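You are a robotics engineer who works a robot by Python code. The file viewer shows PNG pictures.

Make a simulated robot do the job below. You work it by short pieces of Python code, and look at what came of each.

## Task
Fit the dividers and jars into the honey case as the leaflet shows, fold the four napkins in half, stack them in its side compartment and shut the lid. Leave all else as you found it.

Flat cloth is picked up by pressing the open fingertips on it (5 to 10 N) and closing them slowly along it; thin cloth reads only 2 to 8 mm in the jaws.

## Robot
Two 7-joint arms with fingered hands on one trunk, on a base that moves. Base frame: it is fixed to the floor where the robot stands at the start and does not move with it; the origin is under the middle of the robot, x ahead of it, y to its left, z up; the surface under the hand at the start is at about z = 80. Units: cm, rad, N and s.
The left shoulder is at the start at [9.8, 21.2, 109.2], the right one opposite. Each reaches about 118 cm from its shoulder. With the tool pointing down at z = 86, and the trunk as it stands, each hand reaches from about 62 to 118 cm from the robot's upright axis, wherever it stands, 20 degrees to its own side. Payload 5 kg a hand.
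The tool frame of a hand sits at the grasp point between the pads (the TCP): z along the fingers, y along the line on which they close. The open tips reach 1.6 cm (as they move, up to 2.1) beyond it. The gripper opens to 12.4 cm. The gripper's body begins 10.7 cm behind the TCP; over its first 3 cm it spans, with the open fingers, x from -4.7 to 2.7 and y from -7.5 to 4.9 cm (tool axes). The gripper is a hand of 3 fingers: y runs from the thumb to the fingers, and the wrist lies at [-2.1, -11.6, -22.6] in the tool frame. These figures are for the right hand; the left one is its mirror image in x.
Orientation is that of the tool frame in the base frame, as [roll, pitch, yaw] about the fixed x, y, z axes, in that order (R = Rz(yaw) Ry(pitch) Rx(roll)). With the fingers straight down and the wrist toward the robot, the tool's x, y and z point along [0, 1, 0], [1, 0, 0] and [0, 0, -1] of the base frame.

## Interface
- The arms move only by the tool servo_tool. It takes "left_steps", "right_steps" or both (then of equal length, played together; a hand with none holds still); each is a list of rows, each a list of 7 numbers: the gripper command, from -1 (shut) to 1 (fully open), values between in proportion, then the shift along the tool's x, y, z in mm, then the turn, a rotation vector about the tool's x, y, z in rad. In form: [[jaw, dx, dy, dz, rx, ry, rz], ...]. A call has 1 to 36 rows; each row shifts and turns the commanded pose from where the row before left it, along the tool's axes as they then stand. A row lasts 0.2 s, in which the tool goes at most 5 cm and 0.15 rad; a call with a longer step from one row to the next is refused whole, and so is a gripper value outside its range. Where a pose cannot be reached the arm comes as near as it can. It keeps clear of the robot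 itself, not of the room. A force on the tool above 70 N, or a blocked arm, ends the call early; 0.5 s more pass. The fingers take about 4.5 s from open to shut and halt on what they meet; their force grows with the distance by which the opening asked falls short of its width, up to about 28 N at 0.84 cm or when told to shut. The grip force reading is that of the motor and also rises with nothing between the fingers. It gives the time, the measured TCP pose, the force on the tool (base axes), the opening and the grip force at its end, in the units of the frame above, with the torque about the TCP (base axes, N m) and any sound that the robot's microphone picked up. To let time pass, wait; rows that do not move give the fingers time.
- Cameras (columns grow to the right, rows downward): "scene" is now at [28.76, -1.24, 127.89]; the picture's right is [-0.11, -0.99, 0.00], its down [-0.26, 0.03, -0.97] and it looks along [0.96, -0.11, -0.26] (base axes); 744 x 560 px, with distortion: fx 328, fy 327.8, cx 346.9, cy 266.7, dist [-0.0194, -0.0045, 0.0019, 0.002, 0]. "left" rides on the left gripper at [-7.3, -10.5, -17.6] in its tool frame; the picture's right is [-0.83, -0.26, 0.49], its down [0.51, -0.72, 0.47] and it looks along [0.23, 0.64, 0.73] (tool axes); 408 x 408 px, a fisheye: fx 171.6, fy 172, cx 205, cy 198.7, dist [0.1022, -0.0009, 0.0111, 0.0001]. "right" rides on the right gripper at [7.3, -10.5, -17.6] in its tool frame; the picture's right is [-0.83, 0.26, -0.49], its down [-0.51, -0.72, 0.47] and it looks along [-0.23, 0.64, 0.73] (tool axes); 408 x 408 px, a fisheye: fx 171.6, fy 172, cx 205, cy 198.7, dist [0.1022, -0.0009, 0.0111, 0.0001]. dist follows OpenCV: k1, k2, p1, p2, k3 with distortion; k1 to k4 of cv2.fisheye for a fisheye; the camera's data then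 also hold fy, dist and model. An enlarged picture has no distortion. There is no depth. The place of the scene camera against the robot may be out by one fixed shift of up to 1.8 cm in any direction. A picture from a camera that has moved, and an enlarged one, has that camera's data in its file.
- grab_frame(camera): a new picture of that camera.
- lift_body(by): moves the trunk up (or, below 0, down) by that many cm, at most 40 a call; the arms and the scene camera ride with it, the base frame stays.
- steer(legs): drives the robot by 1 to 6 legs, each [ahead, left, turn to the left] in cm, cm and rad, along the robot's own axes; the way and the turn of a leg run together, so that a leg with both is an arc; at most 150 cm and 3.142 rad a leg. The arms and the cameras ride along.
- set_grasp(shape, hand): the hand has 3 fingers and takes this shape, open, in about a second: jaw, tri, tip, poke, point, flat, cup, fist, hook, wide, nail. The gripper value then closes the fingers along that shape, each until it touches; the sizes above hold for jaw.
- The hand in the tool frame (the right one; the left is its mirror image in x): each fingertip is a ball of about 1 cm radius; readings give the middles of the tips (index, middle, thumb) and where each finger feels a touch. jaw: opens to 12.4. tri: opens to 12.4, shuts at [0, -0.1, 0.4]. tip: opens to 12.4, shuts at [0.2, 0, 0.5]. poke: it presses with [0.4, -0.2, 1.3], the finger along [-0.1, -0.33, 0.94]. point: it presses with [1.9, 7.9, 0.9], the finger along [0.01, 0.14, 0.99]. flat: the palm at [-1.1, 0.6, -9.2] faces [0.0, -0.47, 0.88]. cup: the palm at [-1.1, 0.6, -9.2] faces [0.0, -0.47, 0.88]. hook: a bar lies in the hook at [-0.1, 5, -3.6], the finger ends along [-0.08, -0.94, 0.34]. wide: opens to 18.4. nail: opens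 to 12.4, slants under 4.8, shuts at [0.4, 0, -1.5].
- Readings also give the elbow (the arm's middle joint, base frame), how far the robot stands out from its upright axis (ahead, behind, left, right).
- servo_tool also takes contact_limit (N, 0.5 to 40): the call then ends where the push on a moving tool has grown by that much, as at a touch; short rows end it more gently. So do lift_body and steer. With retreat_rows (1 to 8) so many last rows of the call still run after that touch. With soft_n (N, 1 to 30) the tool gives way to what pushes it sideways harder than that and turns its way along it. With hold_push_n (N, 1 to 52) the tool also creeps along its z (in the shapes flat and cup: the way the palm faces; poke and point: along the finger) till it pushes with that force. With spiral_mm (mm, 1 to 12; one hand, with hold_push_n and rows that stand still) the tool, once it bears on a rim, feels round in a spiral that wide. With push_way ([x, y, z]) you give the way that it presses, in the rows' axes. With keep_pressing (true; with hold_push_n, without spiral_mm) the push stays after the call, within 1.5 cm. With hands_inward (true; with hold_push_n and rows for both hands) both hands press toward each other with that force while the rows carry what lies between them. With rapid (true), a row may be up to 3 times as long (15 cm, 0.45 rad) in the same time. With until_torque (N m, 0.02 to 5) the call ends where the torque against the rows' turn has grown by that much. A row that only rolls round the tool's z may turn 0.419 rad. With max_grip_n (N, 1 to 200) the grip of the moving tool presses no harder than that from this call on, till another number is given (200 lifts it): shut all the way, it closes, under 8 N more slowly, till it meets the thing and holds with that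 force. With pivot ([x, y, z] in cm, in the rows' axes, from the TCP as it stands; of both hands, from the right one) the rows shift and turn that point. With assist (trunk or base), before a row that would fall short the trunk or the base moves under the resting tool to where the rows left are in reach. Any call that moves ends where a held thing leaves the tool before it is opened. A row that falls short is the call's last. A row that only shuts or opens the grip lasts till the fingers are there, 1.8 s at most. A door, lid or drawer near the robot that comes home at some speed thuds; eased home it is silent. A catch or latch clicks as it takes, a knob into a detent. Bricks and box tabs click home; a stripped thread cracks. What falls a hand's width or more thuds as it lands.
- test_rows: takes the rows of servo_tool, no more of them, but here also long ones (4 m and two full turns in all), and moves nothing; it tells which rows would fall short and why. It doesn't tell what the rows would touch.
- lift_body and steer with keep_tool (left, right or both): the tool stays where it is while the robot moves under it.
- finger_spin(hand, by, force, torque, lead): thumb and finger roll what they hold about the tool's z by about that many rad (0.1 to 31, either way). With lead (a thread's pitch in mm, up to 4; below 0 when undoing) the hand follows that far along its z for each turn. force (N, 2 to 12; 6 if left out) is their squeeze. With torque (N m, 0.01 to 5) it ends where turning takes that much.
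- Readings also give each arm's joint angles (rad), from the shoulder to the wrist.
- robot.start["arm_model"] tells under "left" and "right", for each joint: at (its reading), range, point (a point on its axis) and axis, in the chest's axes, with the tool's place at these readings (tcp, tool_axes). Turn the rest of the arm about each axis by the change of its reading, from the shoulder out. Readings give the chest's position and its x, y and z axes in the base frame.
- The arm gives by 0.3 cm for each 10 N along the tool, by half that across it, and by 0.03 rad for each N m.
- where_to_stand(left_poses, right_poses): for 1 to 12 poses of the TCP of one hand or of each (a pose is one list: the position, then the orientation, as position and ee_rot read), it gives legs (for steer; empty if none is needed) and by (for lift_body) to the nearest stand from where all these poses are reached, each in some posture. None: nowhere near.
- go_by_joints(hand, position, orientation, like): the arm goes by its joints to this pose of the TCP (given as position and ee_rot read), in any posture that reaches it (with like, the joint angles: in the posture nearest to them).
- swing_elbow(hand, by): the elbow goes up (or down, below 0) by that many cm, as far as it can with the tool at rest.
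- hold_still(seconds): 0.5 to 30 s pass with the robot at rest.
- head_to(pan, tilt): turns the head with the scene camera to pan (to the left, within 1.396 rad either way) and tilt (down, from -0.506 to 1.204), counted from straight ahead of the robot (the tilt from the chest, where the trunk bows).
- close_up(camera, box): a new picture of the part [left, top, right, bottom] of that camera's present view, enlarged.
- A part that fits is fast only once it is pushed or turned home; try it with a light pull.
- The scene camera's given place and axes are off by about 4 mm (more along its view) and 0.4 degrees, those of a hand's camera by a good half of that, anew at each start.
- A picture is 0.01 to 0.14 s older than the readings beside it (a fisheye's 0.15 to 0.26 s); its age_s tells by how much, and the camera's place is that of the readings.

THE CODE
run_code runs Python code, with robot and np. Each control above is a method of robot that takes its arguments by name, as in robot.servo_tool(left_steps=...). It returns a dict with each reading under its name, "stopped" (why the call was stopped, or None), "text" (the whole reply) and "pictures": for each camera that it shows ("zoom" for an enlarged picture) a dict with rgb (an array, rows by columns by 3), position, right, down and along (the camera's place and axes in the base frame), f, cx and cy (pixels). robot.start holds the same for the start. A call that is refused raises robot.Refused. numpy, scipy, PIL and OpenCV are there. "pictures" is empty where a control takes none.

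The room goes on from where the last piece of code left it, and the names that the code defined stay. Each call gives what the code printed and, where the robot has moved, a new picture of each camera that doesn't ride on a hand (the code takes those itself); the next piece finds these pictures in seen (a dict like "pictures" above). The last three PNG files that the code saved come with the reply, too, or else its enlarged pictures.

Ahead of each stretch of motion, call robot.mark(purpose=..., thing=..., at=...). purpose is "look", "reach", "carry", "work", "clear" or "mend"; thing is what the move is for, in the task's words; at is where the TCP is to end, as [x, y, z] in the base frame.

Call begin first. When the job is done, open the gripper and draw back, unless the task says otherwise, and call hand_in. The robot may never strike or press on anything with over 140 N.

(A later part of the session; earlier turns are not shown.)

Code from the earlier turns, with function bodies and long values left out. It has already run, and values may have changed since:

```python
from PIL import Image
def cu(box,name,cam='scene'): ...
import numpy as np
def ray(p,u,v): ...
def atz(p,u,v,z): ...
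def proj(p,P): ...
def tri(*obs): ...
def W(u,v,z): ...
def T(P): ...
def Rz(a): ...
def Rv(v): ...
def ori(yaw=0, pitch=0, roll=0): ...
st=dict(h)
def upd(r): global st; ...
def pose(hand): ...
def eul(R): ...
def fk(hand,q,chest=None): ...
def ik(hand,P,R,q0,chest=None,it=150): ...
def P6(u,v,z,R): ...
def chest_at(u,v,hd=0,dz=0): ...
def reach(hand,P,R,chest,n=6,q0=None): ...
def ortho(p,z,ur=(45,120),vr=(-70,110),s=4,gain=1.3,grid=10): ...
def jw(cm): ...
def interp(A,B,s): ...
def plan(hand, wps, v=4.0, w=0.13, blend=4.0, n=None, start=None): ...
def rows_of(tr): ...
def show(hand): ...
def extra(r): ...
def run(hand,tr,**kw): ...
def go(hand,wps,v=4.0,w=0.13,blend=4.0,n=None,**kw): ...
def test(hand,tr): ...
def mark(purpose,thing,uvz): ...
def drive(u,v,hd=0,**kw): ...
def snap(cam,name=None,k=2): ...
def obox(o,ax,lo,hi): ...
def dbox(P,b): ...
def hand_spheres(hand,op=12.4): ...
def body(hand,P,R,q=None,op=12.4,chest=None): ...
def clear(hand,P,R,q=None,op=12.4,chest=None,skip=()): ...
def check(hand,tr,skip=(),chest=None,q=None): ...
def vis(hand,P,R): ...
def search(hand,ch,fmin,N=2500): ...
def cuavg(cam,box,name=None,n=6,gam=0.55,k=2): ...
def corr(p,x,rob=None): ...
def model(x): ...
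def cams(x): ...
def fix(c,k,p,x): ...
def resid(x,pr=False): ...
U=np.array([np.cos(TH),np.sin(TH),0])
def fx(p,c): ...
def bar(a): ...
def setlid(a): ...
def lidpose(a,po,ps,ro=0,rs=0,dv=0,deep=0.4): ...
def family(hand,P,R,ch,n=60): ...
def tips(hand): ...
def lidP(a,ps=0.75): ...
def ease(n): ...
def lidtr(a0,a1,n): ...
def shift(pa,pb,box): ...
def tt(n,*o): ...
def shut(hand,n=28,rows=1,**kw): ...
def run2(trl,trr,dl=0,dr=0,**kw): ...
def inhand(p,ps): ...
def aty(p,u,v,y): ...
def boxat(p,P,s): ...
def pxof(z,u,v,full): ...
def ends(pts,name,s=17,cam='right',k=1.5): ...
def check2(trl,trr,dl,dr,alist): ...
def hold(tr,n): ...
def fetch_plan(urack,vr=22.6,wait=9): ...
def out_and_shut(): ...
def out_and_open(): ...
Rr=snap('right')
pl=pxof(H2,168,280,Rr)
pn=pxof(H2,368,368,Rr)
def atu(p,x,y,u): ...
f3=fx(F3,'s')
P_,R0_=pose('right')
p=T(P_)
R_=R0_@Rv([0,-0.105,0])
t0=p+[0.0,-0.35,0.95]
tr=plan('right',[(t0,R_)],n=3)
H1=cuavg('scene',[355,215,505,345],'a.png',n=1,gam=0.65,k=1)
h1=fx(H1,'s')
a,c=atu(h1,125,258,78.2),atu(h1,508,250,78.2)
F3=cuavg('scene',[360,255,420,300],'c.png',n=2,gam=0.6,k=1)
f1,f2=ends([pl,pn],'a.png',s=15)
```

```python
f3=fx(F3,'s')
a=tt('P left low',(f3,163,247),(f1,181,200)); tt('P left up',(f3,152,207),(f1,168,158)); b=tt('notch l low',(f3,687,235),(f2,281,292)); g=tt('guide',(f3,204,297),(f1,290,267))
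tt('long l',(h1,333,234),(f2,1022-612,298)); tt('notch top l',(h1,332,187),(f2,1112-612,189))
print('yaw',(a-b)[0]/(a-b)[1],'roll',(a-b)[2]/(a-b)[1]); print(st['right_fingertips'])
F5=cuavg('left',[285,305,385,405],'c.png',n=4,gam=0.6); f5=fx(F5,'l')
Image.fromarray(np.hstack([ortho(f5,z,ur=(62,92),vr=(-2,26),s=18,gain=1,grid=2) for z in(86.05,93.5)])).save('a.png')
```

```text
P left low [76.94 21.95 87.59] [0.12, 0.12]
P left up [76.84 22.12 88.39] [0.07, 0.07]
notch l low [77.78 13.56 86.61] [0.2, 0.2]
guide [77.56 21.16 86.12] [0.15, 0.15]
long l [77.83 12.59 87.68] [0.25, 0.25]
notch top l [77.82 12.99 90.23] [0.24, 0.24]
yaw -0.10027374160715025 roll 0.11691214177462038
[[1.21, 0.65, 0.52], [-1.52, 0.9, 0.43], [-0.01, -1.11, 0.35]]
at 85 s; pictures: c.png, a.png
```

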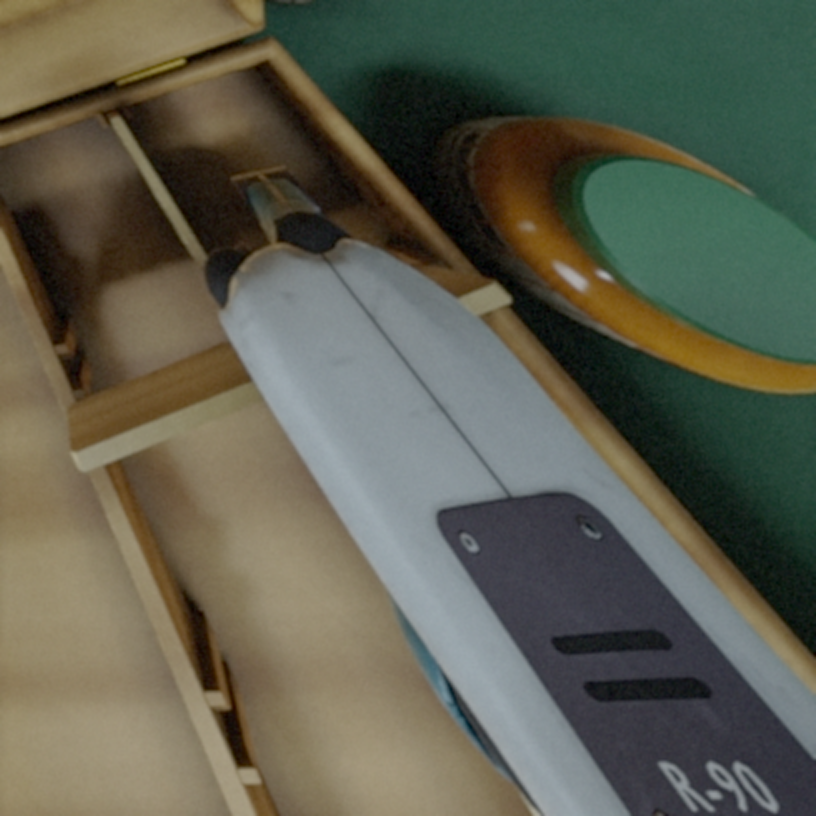

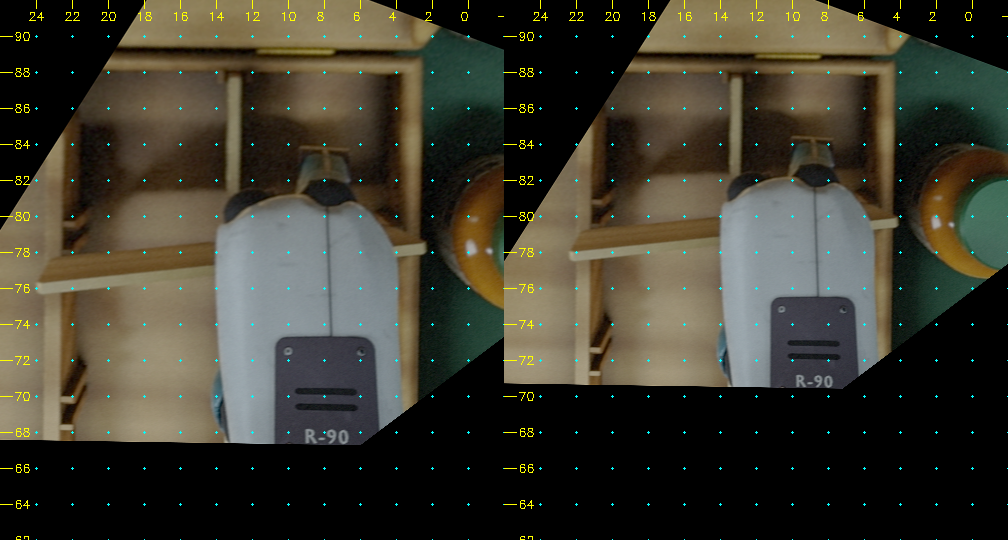

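```python
P_,R0_=pose('right'); p=T(P_); R_=Rz(-0.09)@R0_@Rv([0,-0.11,0])
t0=p+[-0.15,0.15,1.0]
go('right',[(p+[0,0.3,0.7],None),(t0,R_)],n=4,blend=0.3); print(st['right_fingertips'])
H1=cuavg('scene',[365,230,485,305],'a.png',n=1,gam=0.65,k=1)
H2=cuavg('right',[95,175,215,275],'b.png',n=3,gam=0.7)
F5=cuavg('left',[285,305,385,405],n=4,gam=0.6); f5=fx(F5,'l')
Image.fromarray(np.hstack([ortho(f5,z,ur=(70,92),vr=(-2,26),s=18,gain=1,grid=2) for z in(86.05,94.2)])).save('c.png')
```

```text
> right_touch: [[1.08, -0.11, 0.51], [-1.75, 0.25, 0.39], [0.06, -0.53, 0.35]]
  > right joints allow a turn about the tool's z of: [5.061, -0.698]
right t 86.2 uvz [78.84  9.77 92.21] y [ 0.99 -0.1   0.04] z [ 0.02 -0.2  -0.98] F [-0.09 -0.04 -0.6 ] Tq [-0.02 -0.04  0.01] open 0.0 grip 24.4 elbow [ 42.37 -23.66 116.82] q [ 2.44  0.87 -1.77  1.97 -2.14  1.42 -1.95] stop None
[[1.14, 0.49, 0.47], [-1.62, 0.9, 0.5], [-0.01, -1.11, 0.35]]
at 86 s; pictures: scene, a.png, b.png, c.png
```

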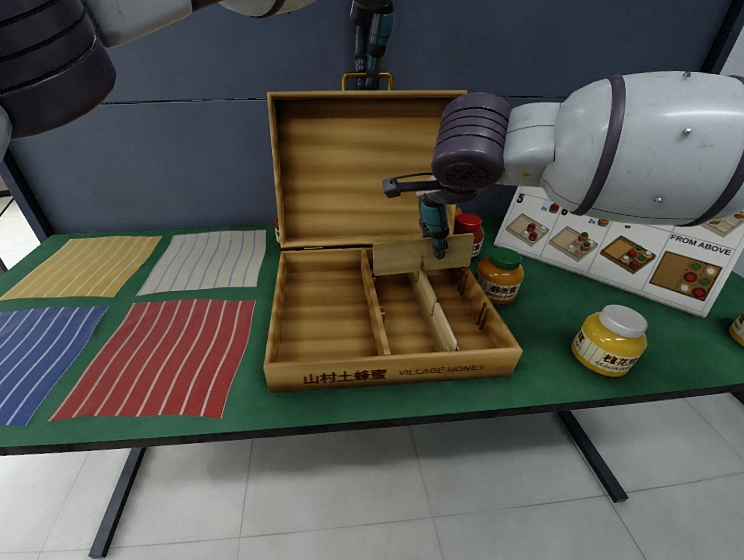

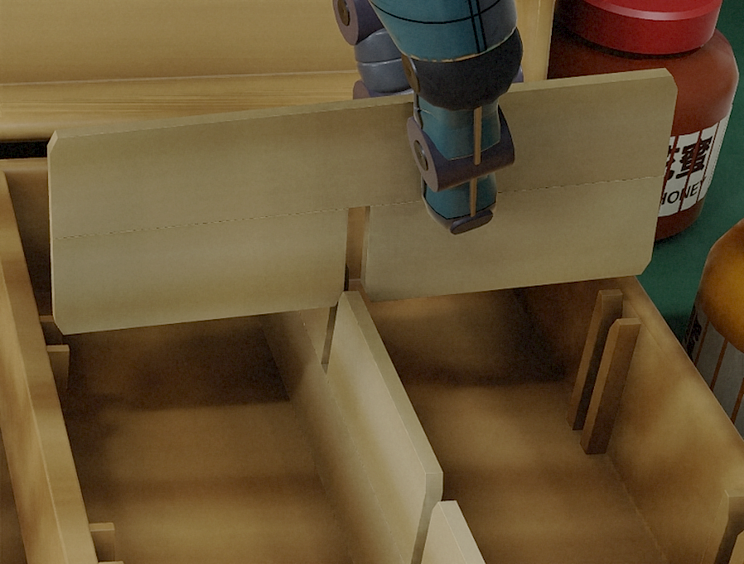

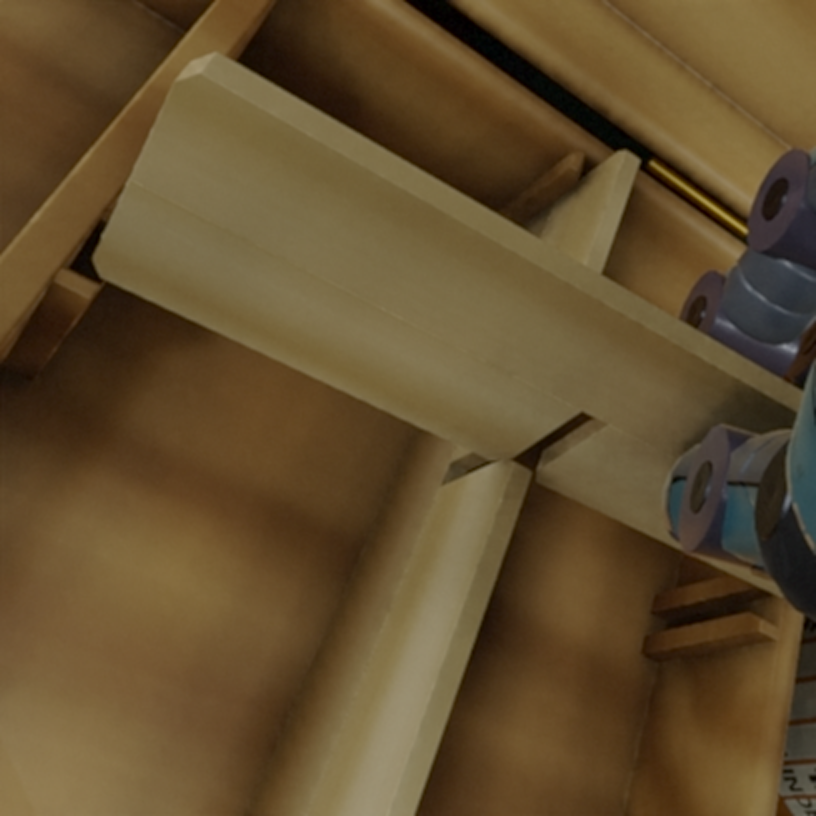

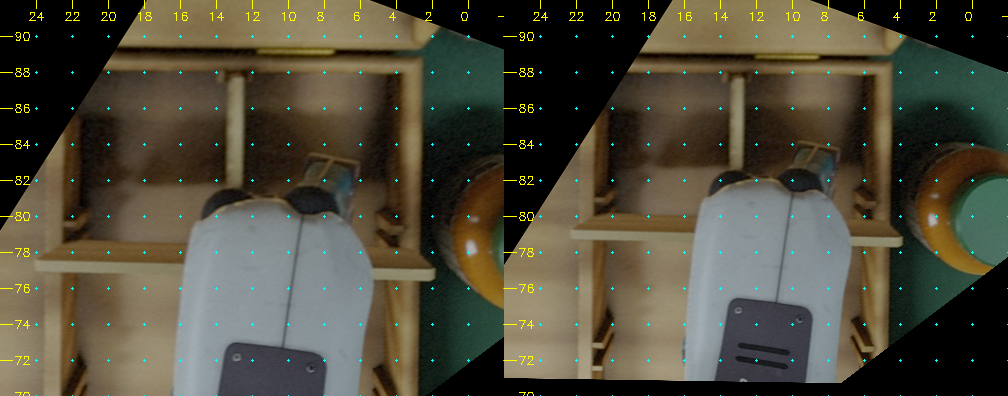

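```python
h1,h2=fx(H1,'s'),fx(H2,'r')
a=tt('left low',(h1,63,334),(h2,101,279)); tt('left up',(h1,54,320),(h2,93,258)); s1=tt('left seam',(h1,53,238),(h2,128,181)); t1=tt('left top',(h1,47,147),(h2,176,80))
n0=tt('notch top l',(h1,348,208),(h2,582,411)); n2=tt('notch r low',(h1,369,301),(h2,535,482))
tt('long l',(h1,346,292),(h2,512,460)); tt('long r',(h1,359,292),(h2,531,470)); g=tt('guide L',(h1,69,350),(h2,85,296)); g2=tt('guide R top',(h1,621,323),(h2,756,633)); tt('guide R bot',(h1,585,454),(h2,660,660))
print('yaw',(a-n2)[0]/(a-n2)[1],(s1-n0)[0]/(s1-n0)[1],'roll',(a-n2)[2]/(a-n2)[1],(s1-n0)[2]/(s1-n0)[1])
for uu in(77.9,78.1): print([atu(h1,x,y,uu) for x,y in[(63,334),(54,320),(638,275),(649,260),(348,208),(370,206)]])
print('walls',T(atz(h1,47,346,86.05)),T(atz(h1,641,319,86.05)),T(atz(h1,69,350,86.05)),T(atz(h1,621,323,86.05)))
```

```text
left low [77.9  21.33 86.52] [0.15, 0.15]
left up [77.95 21.64 87.05] [0.15, 0.15]
left seam [77.97 21.82 90.14] [0.15, 0.15]
left top [78.03 22.07 93.31] [0.06, 0.06]
notch top l [78.17 12.78 90.44] [0.21, 0.21]
notch r low [77.93 11.7  87.05] [0.21, 0.21]
long l [77.99 12.52 87.4 ] [0.25, 0.25]
long r [77.99 12.05 87.38] [0.2, 0.2]
guide L [77.59 21.28 86.17] [0.26, 0.26]
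guide R top [77.54  3.47 85.8 ] [0.32, 0.32]
guide R bot [77.55  3.23 80.59] [0.05, 0.05]
yaw -0.002947333957194741 -0.022870708087276554 roll -0.05506506278400881 -0.03318830585394302
[array([77.9 , 21.18, 86.47]), array([77.9 , 21.5 , 87.03]), array([77.9 ,  2.9 , 87.63]), array([77.9 ,  2.67, 88.19]), array([77.9 , 12.69, 90.7 ]), array([77.9 , 12.01, 90.74])]
[array([78.1 , 21.14, 86.32]), array([78.1 , 21.46, 86.88]), array([78.1 ,  2.79, 87.48]), array([78.1 ,  2.56, 88.05]), array([78.1 , 12.61, 90.57]), array([78.1 , 11.93, 90.6 ])]
walls [77.87 21.67 86.05] [77.66  2.54 86.05] [77.61 21.02 86.05] [77.51  3.26 86.05]
at 86 s; pictures: none, as the robot has not moved
```

```python
P_,R0_=pose('right'); p=T(P_)
mark('carry','short divider',p+[0.33,-0.3,-6.6])
tr=plan('right',[(p+[0.33,0,-0.15],None)],n=1)
for d,ro,n in[([0.33,0,-0.7],0,2),([0.33,-0.2,-1.7],0.04,3),([0.33,-0.3,-2.7],0.06,2),([0.33,-0.3,-7.0],0.06,8)]:
    tr+=plan('right',[(p+d,Rv(U*ro)@R0_)],n=n,start=tr[-1])[1:]
print(T(tr[-1][1][:,0]),T(R0_[:,0]))
run('right',tr,contact_limit=5)
H1=cuavg('scene',[355,230,505,345],'a.png',n=1,gam=0.65,k=1)
H2=cuavg('right',[85,150,295,320],'b.png',n=3,gam=0.7)
```

```text
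[ 0.11  0.98 -0.14] [ 0.11  0.97 -0.2 ]
  > left_touch: [-, -, [-0.05, 0.51, -0.26]]
  > right_touch: [[0.63, -0.1, 0.36], [-1.59, 0.09, 0.41], [0.0, -0.49, 0.36]]
  > right joints allow a turn about the tool's z of: [5.236, -0.698]
  > stopped in row 9 (right hand): the force on the tool changed by as much as was asked; the commanded pose now lies on the row's line, as far along as the tool got
right t 88.6 uvz [79.11  9.47 89.9 ] y [ 0.99 -0.09  0.05] z [ 0.03 -0.16 -0.99] F [-1.49 -0.05  1.8 ] Tq [-0.11  0.01  0.04] open 0.1 grip 24.0 elbow [ 41.74 -24.55 115.21] q [ 2.4   0.9  -1.77  1.97 -2.17  1.36 -1.93] stop stopped in row 9 (right hand): the force on the tool changed by as much as was asked; the commanded pose now lies on the row's line, as far along as the tool got
at 89 s; pictures: scene, a.png, b.png
```

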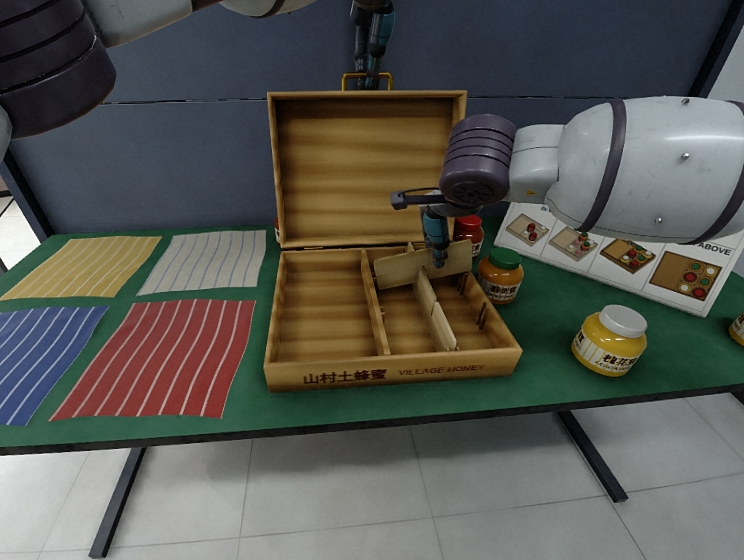

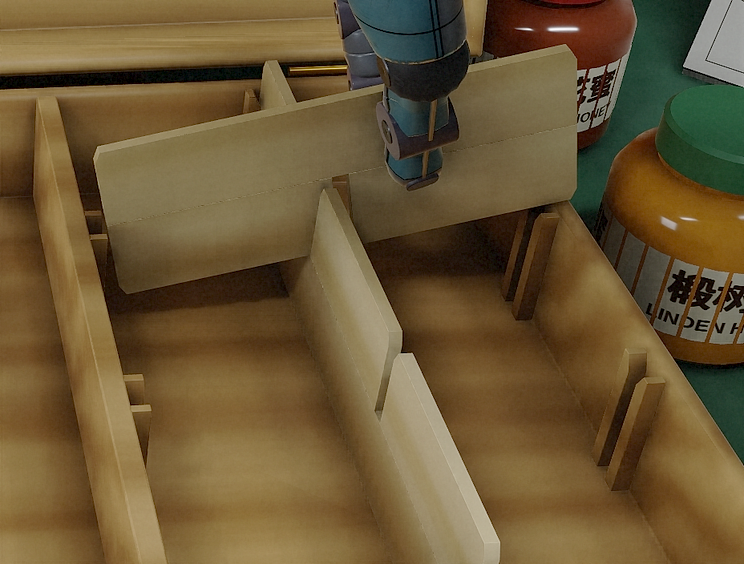

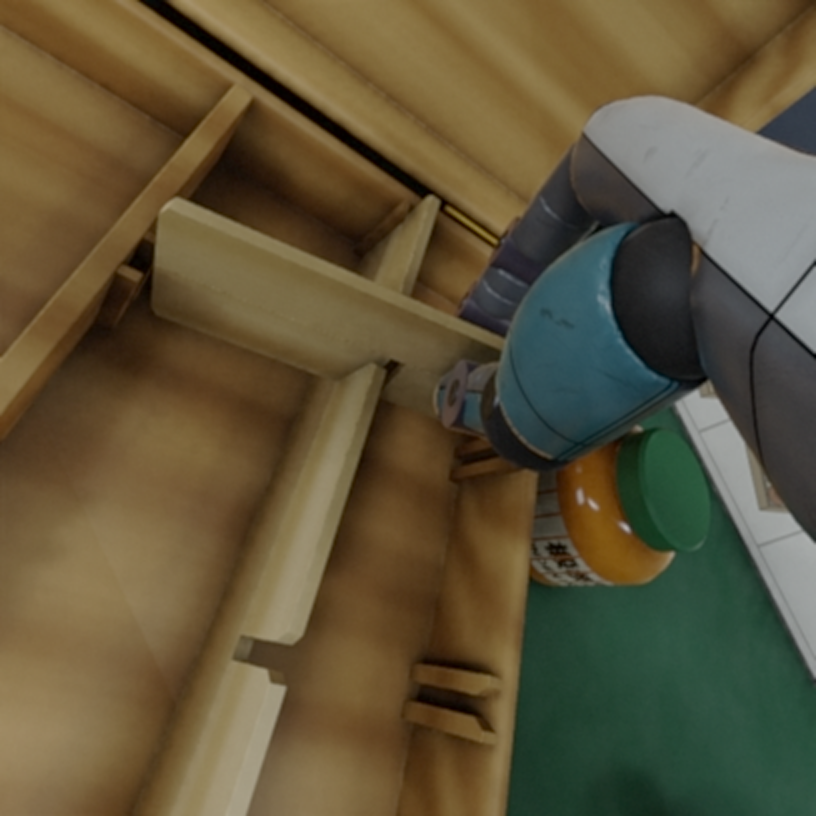

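```python
H3=cuavg('scene',[365,232,485,305],'a.png',n=1,gam=0.6,k=1); h3=fx(H3,'s'); h1=fx(H1,'s'); h2=fx(H2,'r')
for n,(x,y) in dict(leftlow=(128,294),leftup=(119,283),leftseam=(107,225),lefttop=(94,158),rlow=(571,198),rup=(577,188),rseam=(577,123),rtop=(577,57),notchr=(348,175)).items(): print(n,atu(h1,x,y,78.25))
tt('left low',(h1,128,294),(h2,157,316)); tt('left top',(h1,94,158),(h2,158,213)); tt('notch top r',(h1,348,175),(h2,400,364))
H4=cuavg('scene',[445,250,485,295],'b.png',n=1,gam=0.6,k=1)
F5=cuavg('left',[285,305,385,405],n=4,gam=0.6); f5=fx(F5,'l')
Image.fromarray(ortho(f5,86.05,ur=(72,86),vr=(-2,26),s=32,gain=1,grid=2)).save('c.png')
```

```text
leftlow [78.25 19.87 82.6 ]
leftup [78.25 20.28 83.21]
leftseam [78.25 20.95 86.22]
lefttop [78.25 21.64 89.5 ]
rlow [78.25  1.89 86.37]
rup [78.25  1.76 86.86]
rseam [78.25  2.5  90.05]
rtop [78.25  3.22 93.1 ]
notchr [78.25 11.42 88.08]
left low [78.09 20.09 82.81] [0.18, 0.18]
left top [78.17 21.72 89.59] [0.06, 0.06]
notch top r [78.36 11.66 87.91] [0.3, 0.3]
at 89 s; pictures: a.png, b.png, c.png
```

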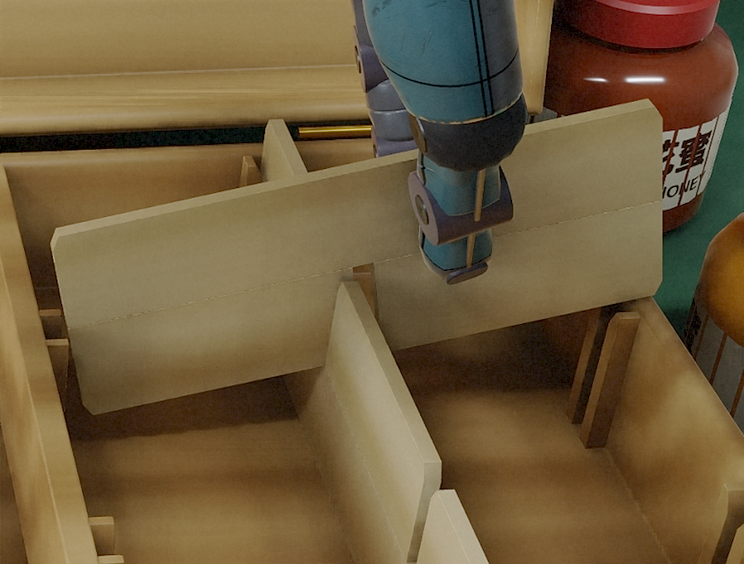

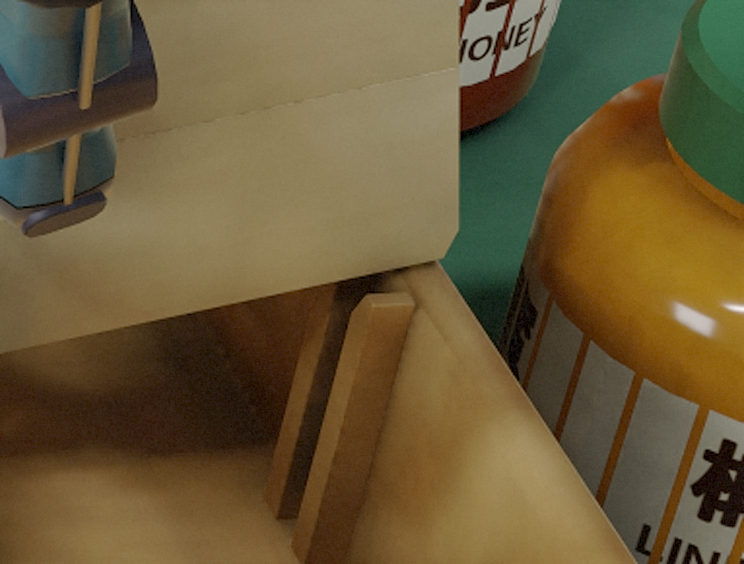

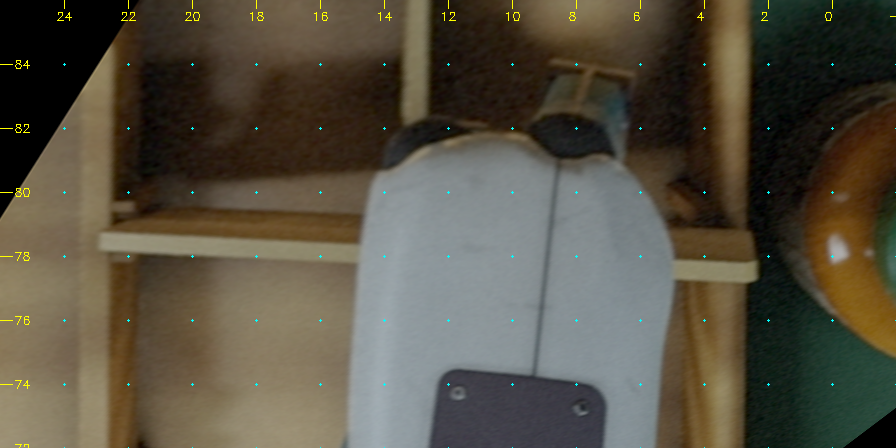

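```python
P_,R0_=pose('right'); p=T(P_)
mark('mend','short divider',p+[0.05,0.47,1.15])
tr=plan('right',[(p+[0,0,0.25],None)],n=1); tr+=plan('right',[(p+[0.05,0.45,1.15],Rv(U*0.155)@R0_)],n=4,start=tr[-1])[1:]
run('right',tr); print(st['right_fingertips'])
H3=cuavg('scene',[365,232,485,305],'a.png',n=1,gam=0.6,k=1)
H4=cuavg('scene',[445,250,485,295],'b.png',n=1,gam=0.6,k=1)
H2=cuavg('right',[95,175,215,275],'c.png',n=3,gam=0.7)
```

```text
> left_touch: [-, -, [-0.12, 0.53, -0.28]]
  > right_touch: [[0.25, 0.04, 0.39], [-1.57, 0.06, 0.47], [-0.09, -0.49, 0.38]]
  > right joints allow a turn about the tool's z of: [5.411, -0.698]
right t 90.1 uvz [79.24  9.76 91.02] y [ 0.99 -0.11  0.03] z [ 0.03  0.01 -1.  ] F [-0.83 -4.19  0.5 ] Tq [-0.12  0.07  0.1 ] open 0.07 grip 24.5 elbow [ 39.8  -26.37 114.21] q [ 2.38  0.96 -1.71  1.96 -2.09  1.25 -1.92] stop None
[[0.43, 0.62, 0.45], [-1.61, 0.83, 0.44], [-0.14, -1.25, 0.23]]
at 90 s; pictures: scene, a.png, b.png, c.png
```

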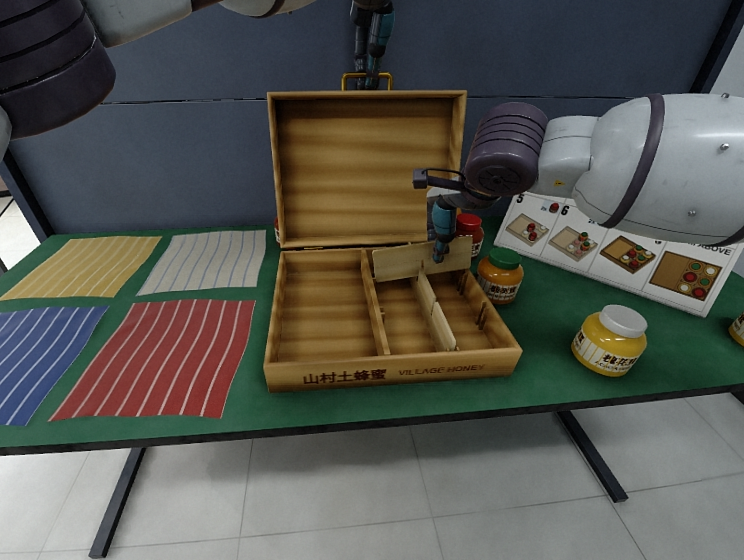

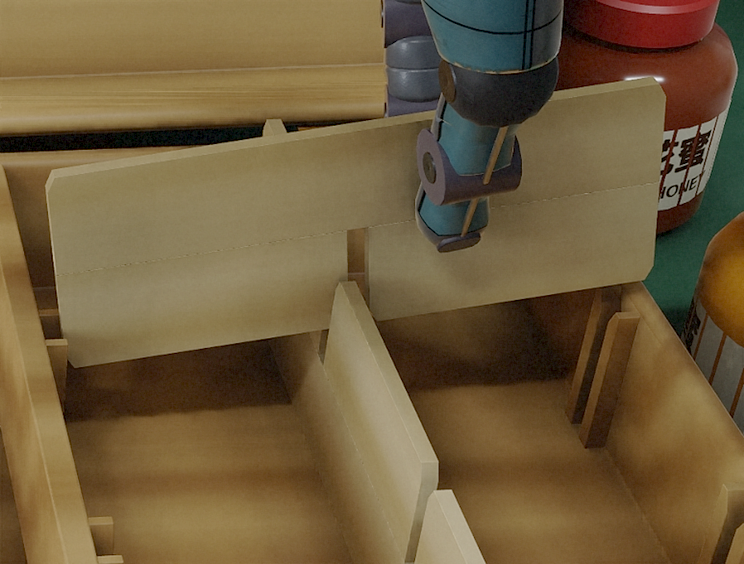

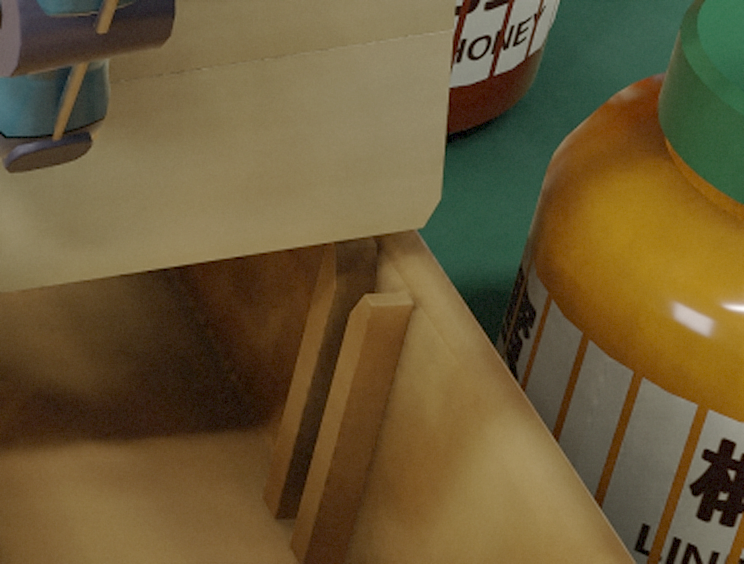

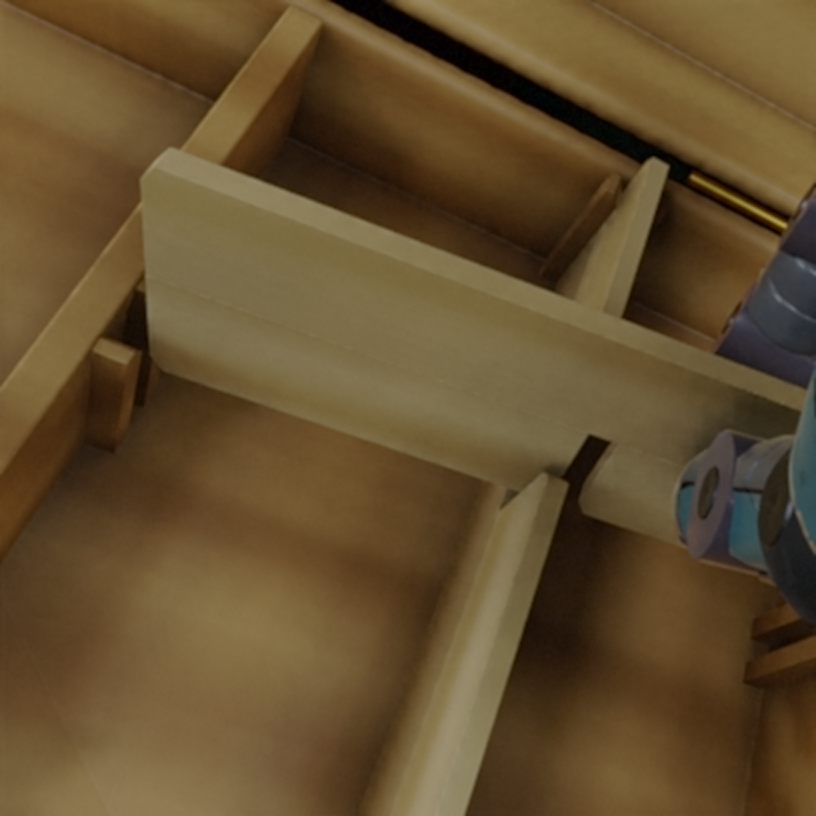

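```python
h3,h2=fx(H3,'s'),fx(H2,'r')
a=tt('left low',(h3,75,367),(h2,159,369)); tt('left up',(h3,68,353),(h2,149,352)); s1=tt('left seam',(h3,57,275),(h2,146,281)); t1=tt('left top',(h3,46,186),(h2,140,187))
n0=tt('notch top l',(h3,347,230),(h2,589,433)); n2=tt('notch top r',(h3,368,227),(h2,610,442))
tt('long l',(h3,341,282),(h2,543,473)); tt('long r',(h3,355,282),(h2,567,485)); g=tt('guide L',(h3,68,345),(h2,127,364))
print('yaw',(s1-n0)[0]/(s1-n0)[1],'roll',(s1-n0)[2]/(s1-n0)[1])
f1,=ends([pxof(H2,135,330,Rr)],'a.png',s=12,k=2)
F3=cuavg('scene',[362,262,392,292],'b.png',n=2,gam=0.6,k=1)
F5=cuavg('left',[285,305,385,405],n=6,gam=0.6); f5=fx(F5,'l')
Image.fromarray(ortho(f5,86.05,ur=(72,86),vr=(-2,26),s=32,gain=1,grid=2)).save('c.png')
```

```text
left low [78.32 20.9  84.77] [0.33, 0.33]
left up [78.35 21.15 85.34] [0.33, 0.33]
left seam [78.46 21.52 88.27] [0.21, 0.21]
left top [78.49 21.9  91.47] [0.08, 0.08]
notch top l [78.45 12.61 89.32] [0.27, 0.27]
notch top r [78.36 12.08 89.45] [0.35, 0.35]
long l [77.97 12.82 87.71] [0.37, 0.37]
long r [77.95 12.3  87.67] [0.3, 0.3]
guide L [77.63 21.28 86.19] [0.29, 0.29]
yaw 0.00066946205362375 roll -0.11787216995905547
at 90 s; pictures: a.png, b.png, c.png
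```

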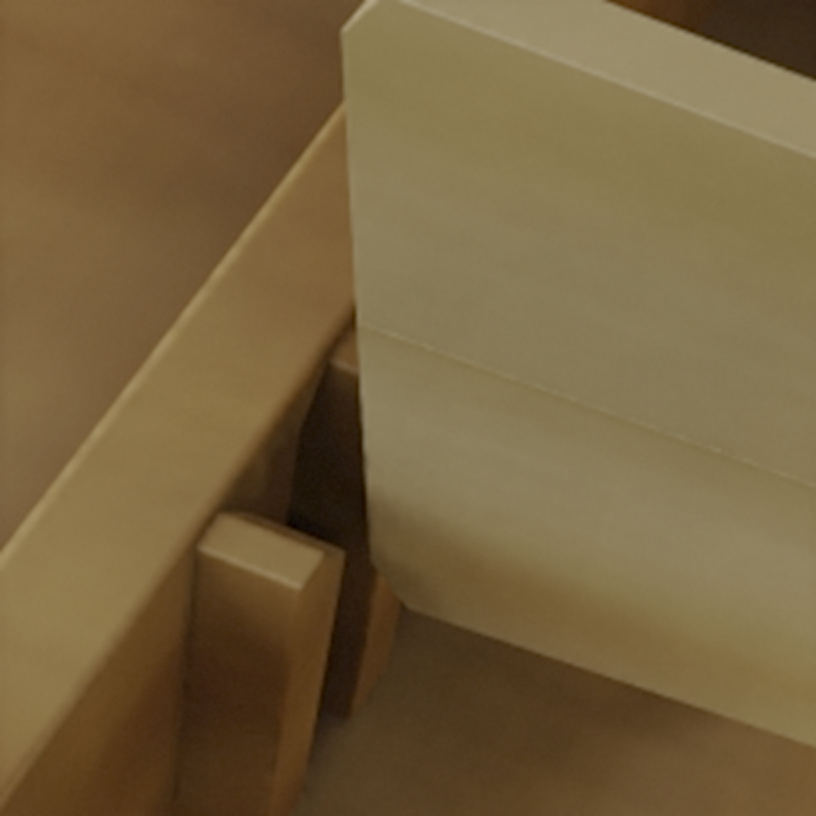

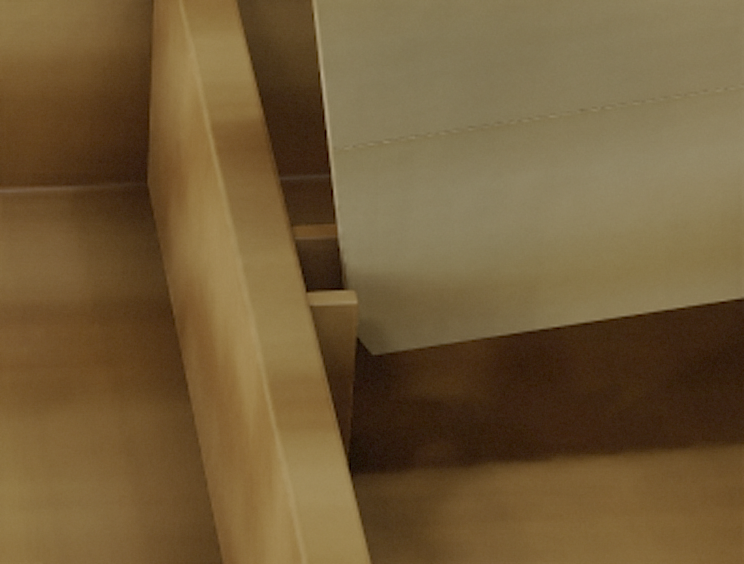

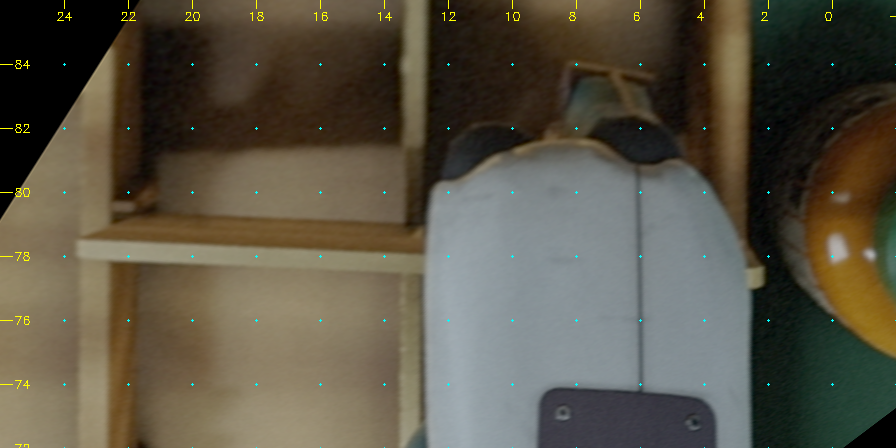

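```python
P_,R0_=pose('right'); p=T(P_)
tr=plan('right',[(p+[-0.1,-0.25,0.1],None)],n=1); tr+=plan('right',[(p+[-0.24,-0.25,0.1],None)],n=1,start=tr[-1])[1:]; tr+=plan('right',[(p+[-0.24,0.0,0.1],Rv(U*0.025)@R0_)],n=2,start=tr[-1])[1:]
run('right',tr); print(st['right_fingertips'])
H3=cuavg('scene',[365,232,485,305],'a.png',n=1,gam=0.6,k=1)
H2=cuavg('right',[95,175,215,275],'c.png',n=3,gam=0.7)
```

```text
> left_touch: [-, -, [-0.09, 0.53, -0.3]]
  > right_touch: [[0.36, 0.05, 0.34], [-1.64, 0.07, 0.42], [-0.08, -0.45, 0.31]]
  > right joints allow a turn about the tool's z of: [5.411, -0.698]
right t 91.2 uvz [78.95  9.64 91.12] y [ 0.99 -0.11  0.03] z [ 0.03  0.03 -1.  ] F [-0.08 -4.44  0.5 ] Tq [-0.16  0.02  0.01] open 0.07 grip 23.8 elbow [ 39.22 -26.84 114.09] q [ 2.37  0.97 -1.7   1.97 -2.08  1.24 -1.92] stop None
[[0.43, 0.62, 0.45], [-1.61, 0.83, 0.44], [-0.14, -1.25, 0.23]]
at 91 s; pictures: scene, a.png, c.png
```

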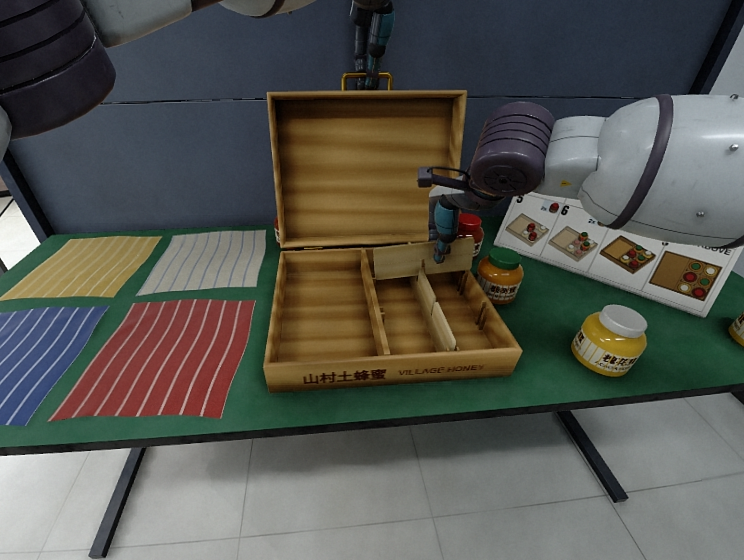

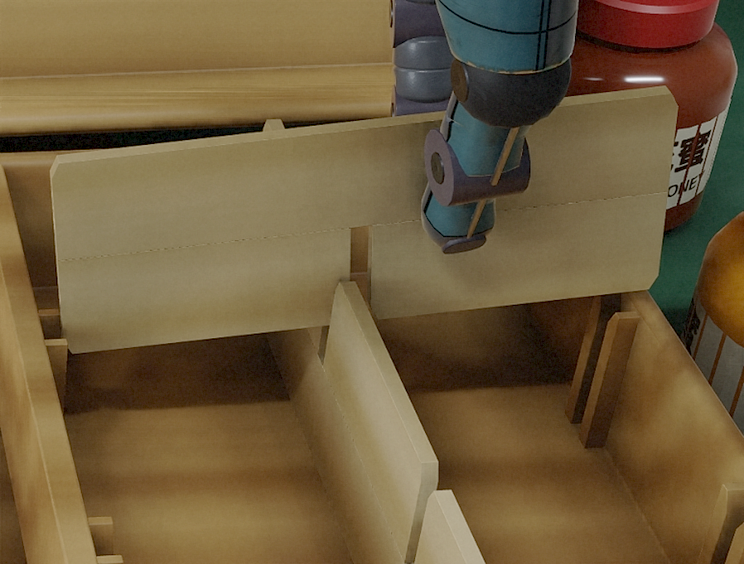

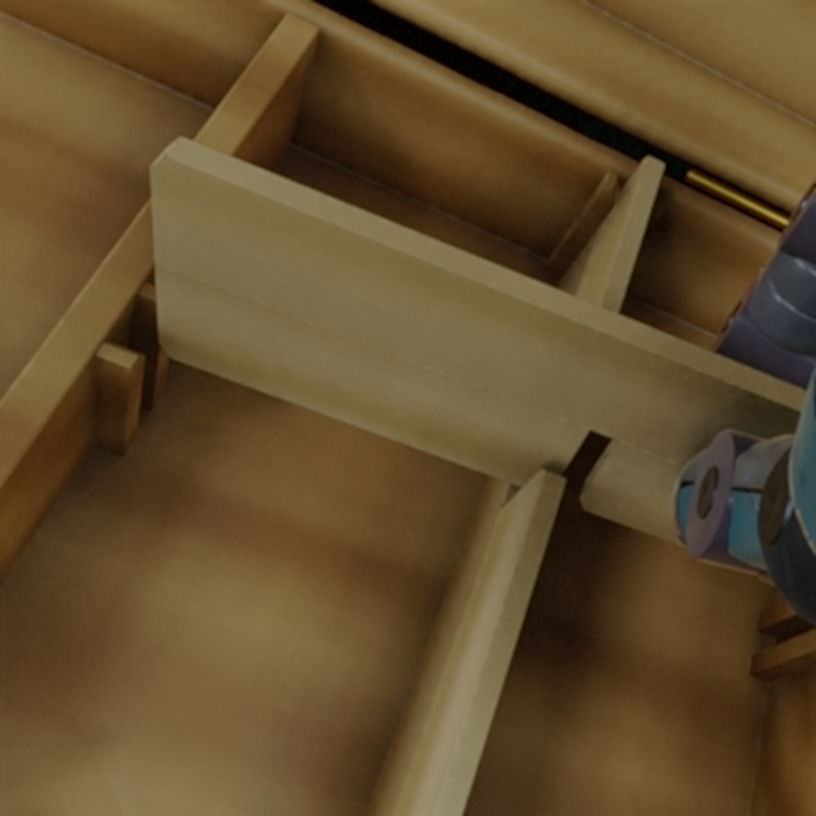

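```python
P_,R0_=pose('right'); p=T(P_)
tr=plan('right',[(p+[0,-0.6,0.15],None)],n=2); tr+=plan('right',[(p+[0.1,-0.55,0.9],None)],n=2,start=tr[-1])[1:]
run('right',tr); print(st['right_fingertips'])
def look3():
    global h3,h2,f5,H3,H2
    H3=cuavg('scene',[365,232,485,305],'a.png',n=1,gam=0.6,k=1); h3=fx(H3,'s')
    H2=cuavg('right',[95,175,215,275],'b.png',n=3,gam=0.7); h2=fx(H2,'r')
    F5=cuavg('left',[285,305,385,405],n=6,gam=0.6); f5=fx(F5,'l')
    Image.fromarray(ortho(f5,86.05,ur=(64,86),vr=(-2,26),s=32,gain=1,grid=2)).save('c.png')
look3()
```

```text
> left_touch: [-, -, [-0.11, 0.44, -0.26]]
  > right_touch: [[0.47, -0.02, 0.38], [-1.6, 0.06, 0.42], [-0.08, -0.49, 0.23]]
  > right joints allow a turn about the tool's z of: [5.411, -0.698]
right t 92.3 uvz [79.04  9.26 91.97] y [ 0.99 -0.11  0.03] z [ 0.03  0.04 -1.  ] F [-0.07  0.19 -0.5 ] Tq [-0.02  0.03  0.  ] open 0.14 grip 24.0 elbow [ 38.97 -27.04 114.31] q [ 2.38  0.98 -1.69  1.97 -2.07  1.24 -1.94] stop None
[[0.43, 0.62, 0.45], [-1.61, 0.83, 0.44], [-0.2, -1.14, 0.26]]
at 92 s; pictures: scene, a.png, b.png, c.png
```

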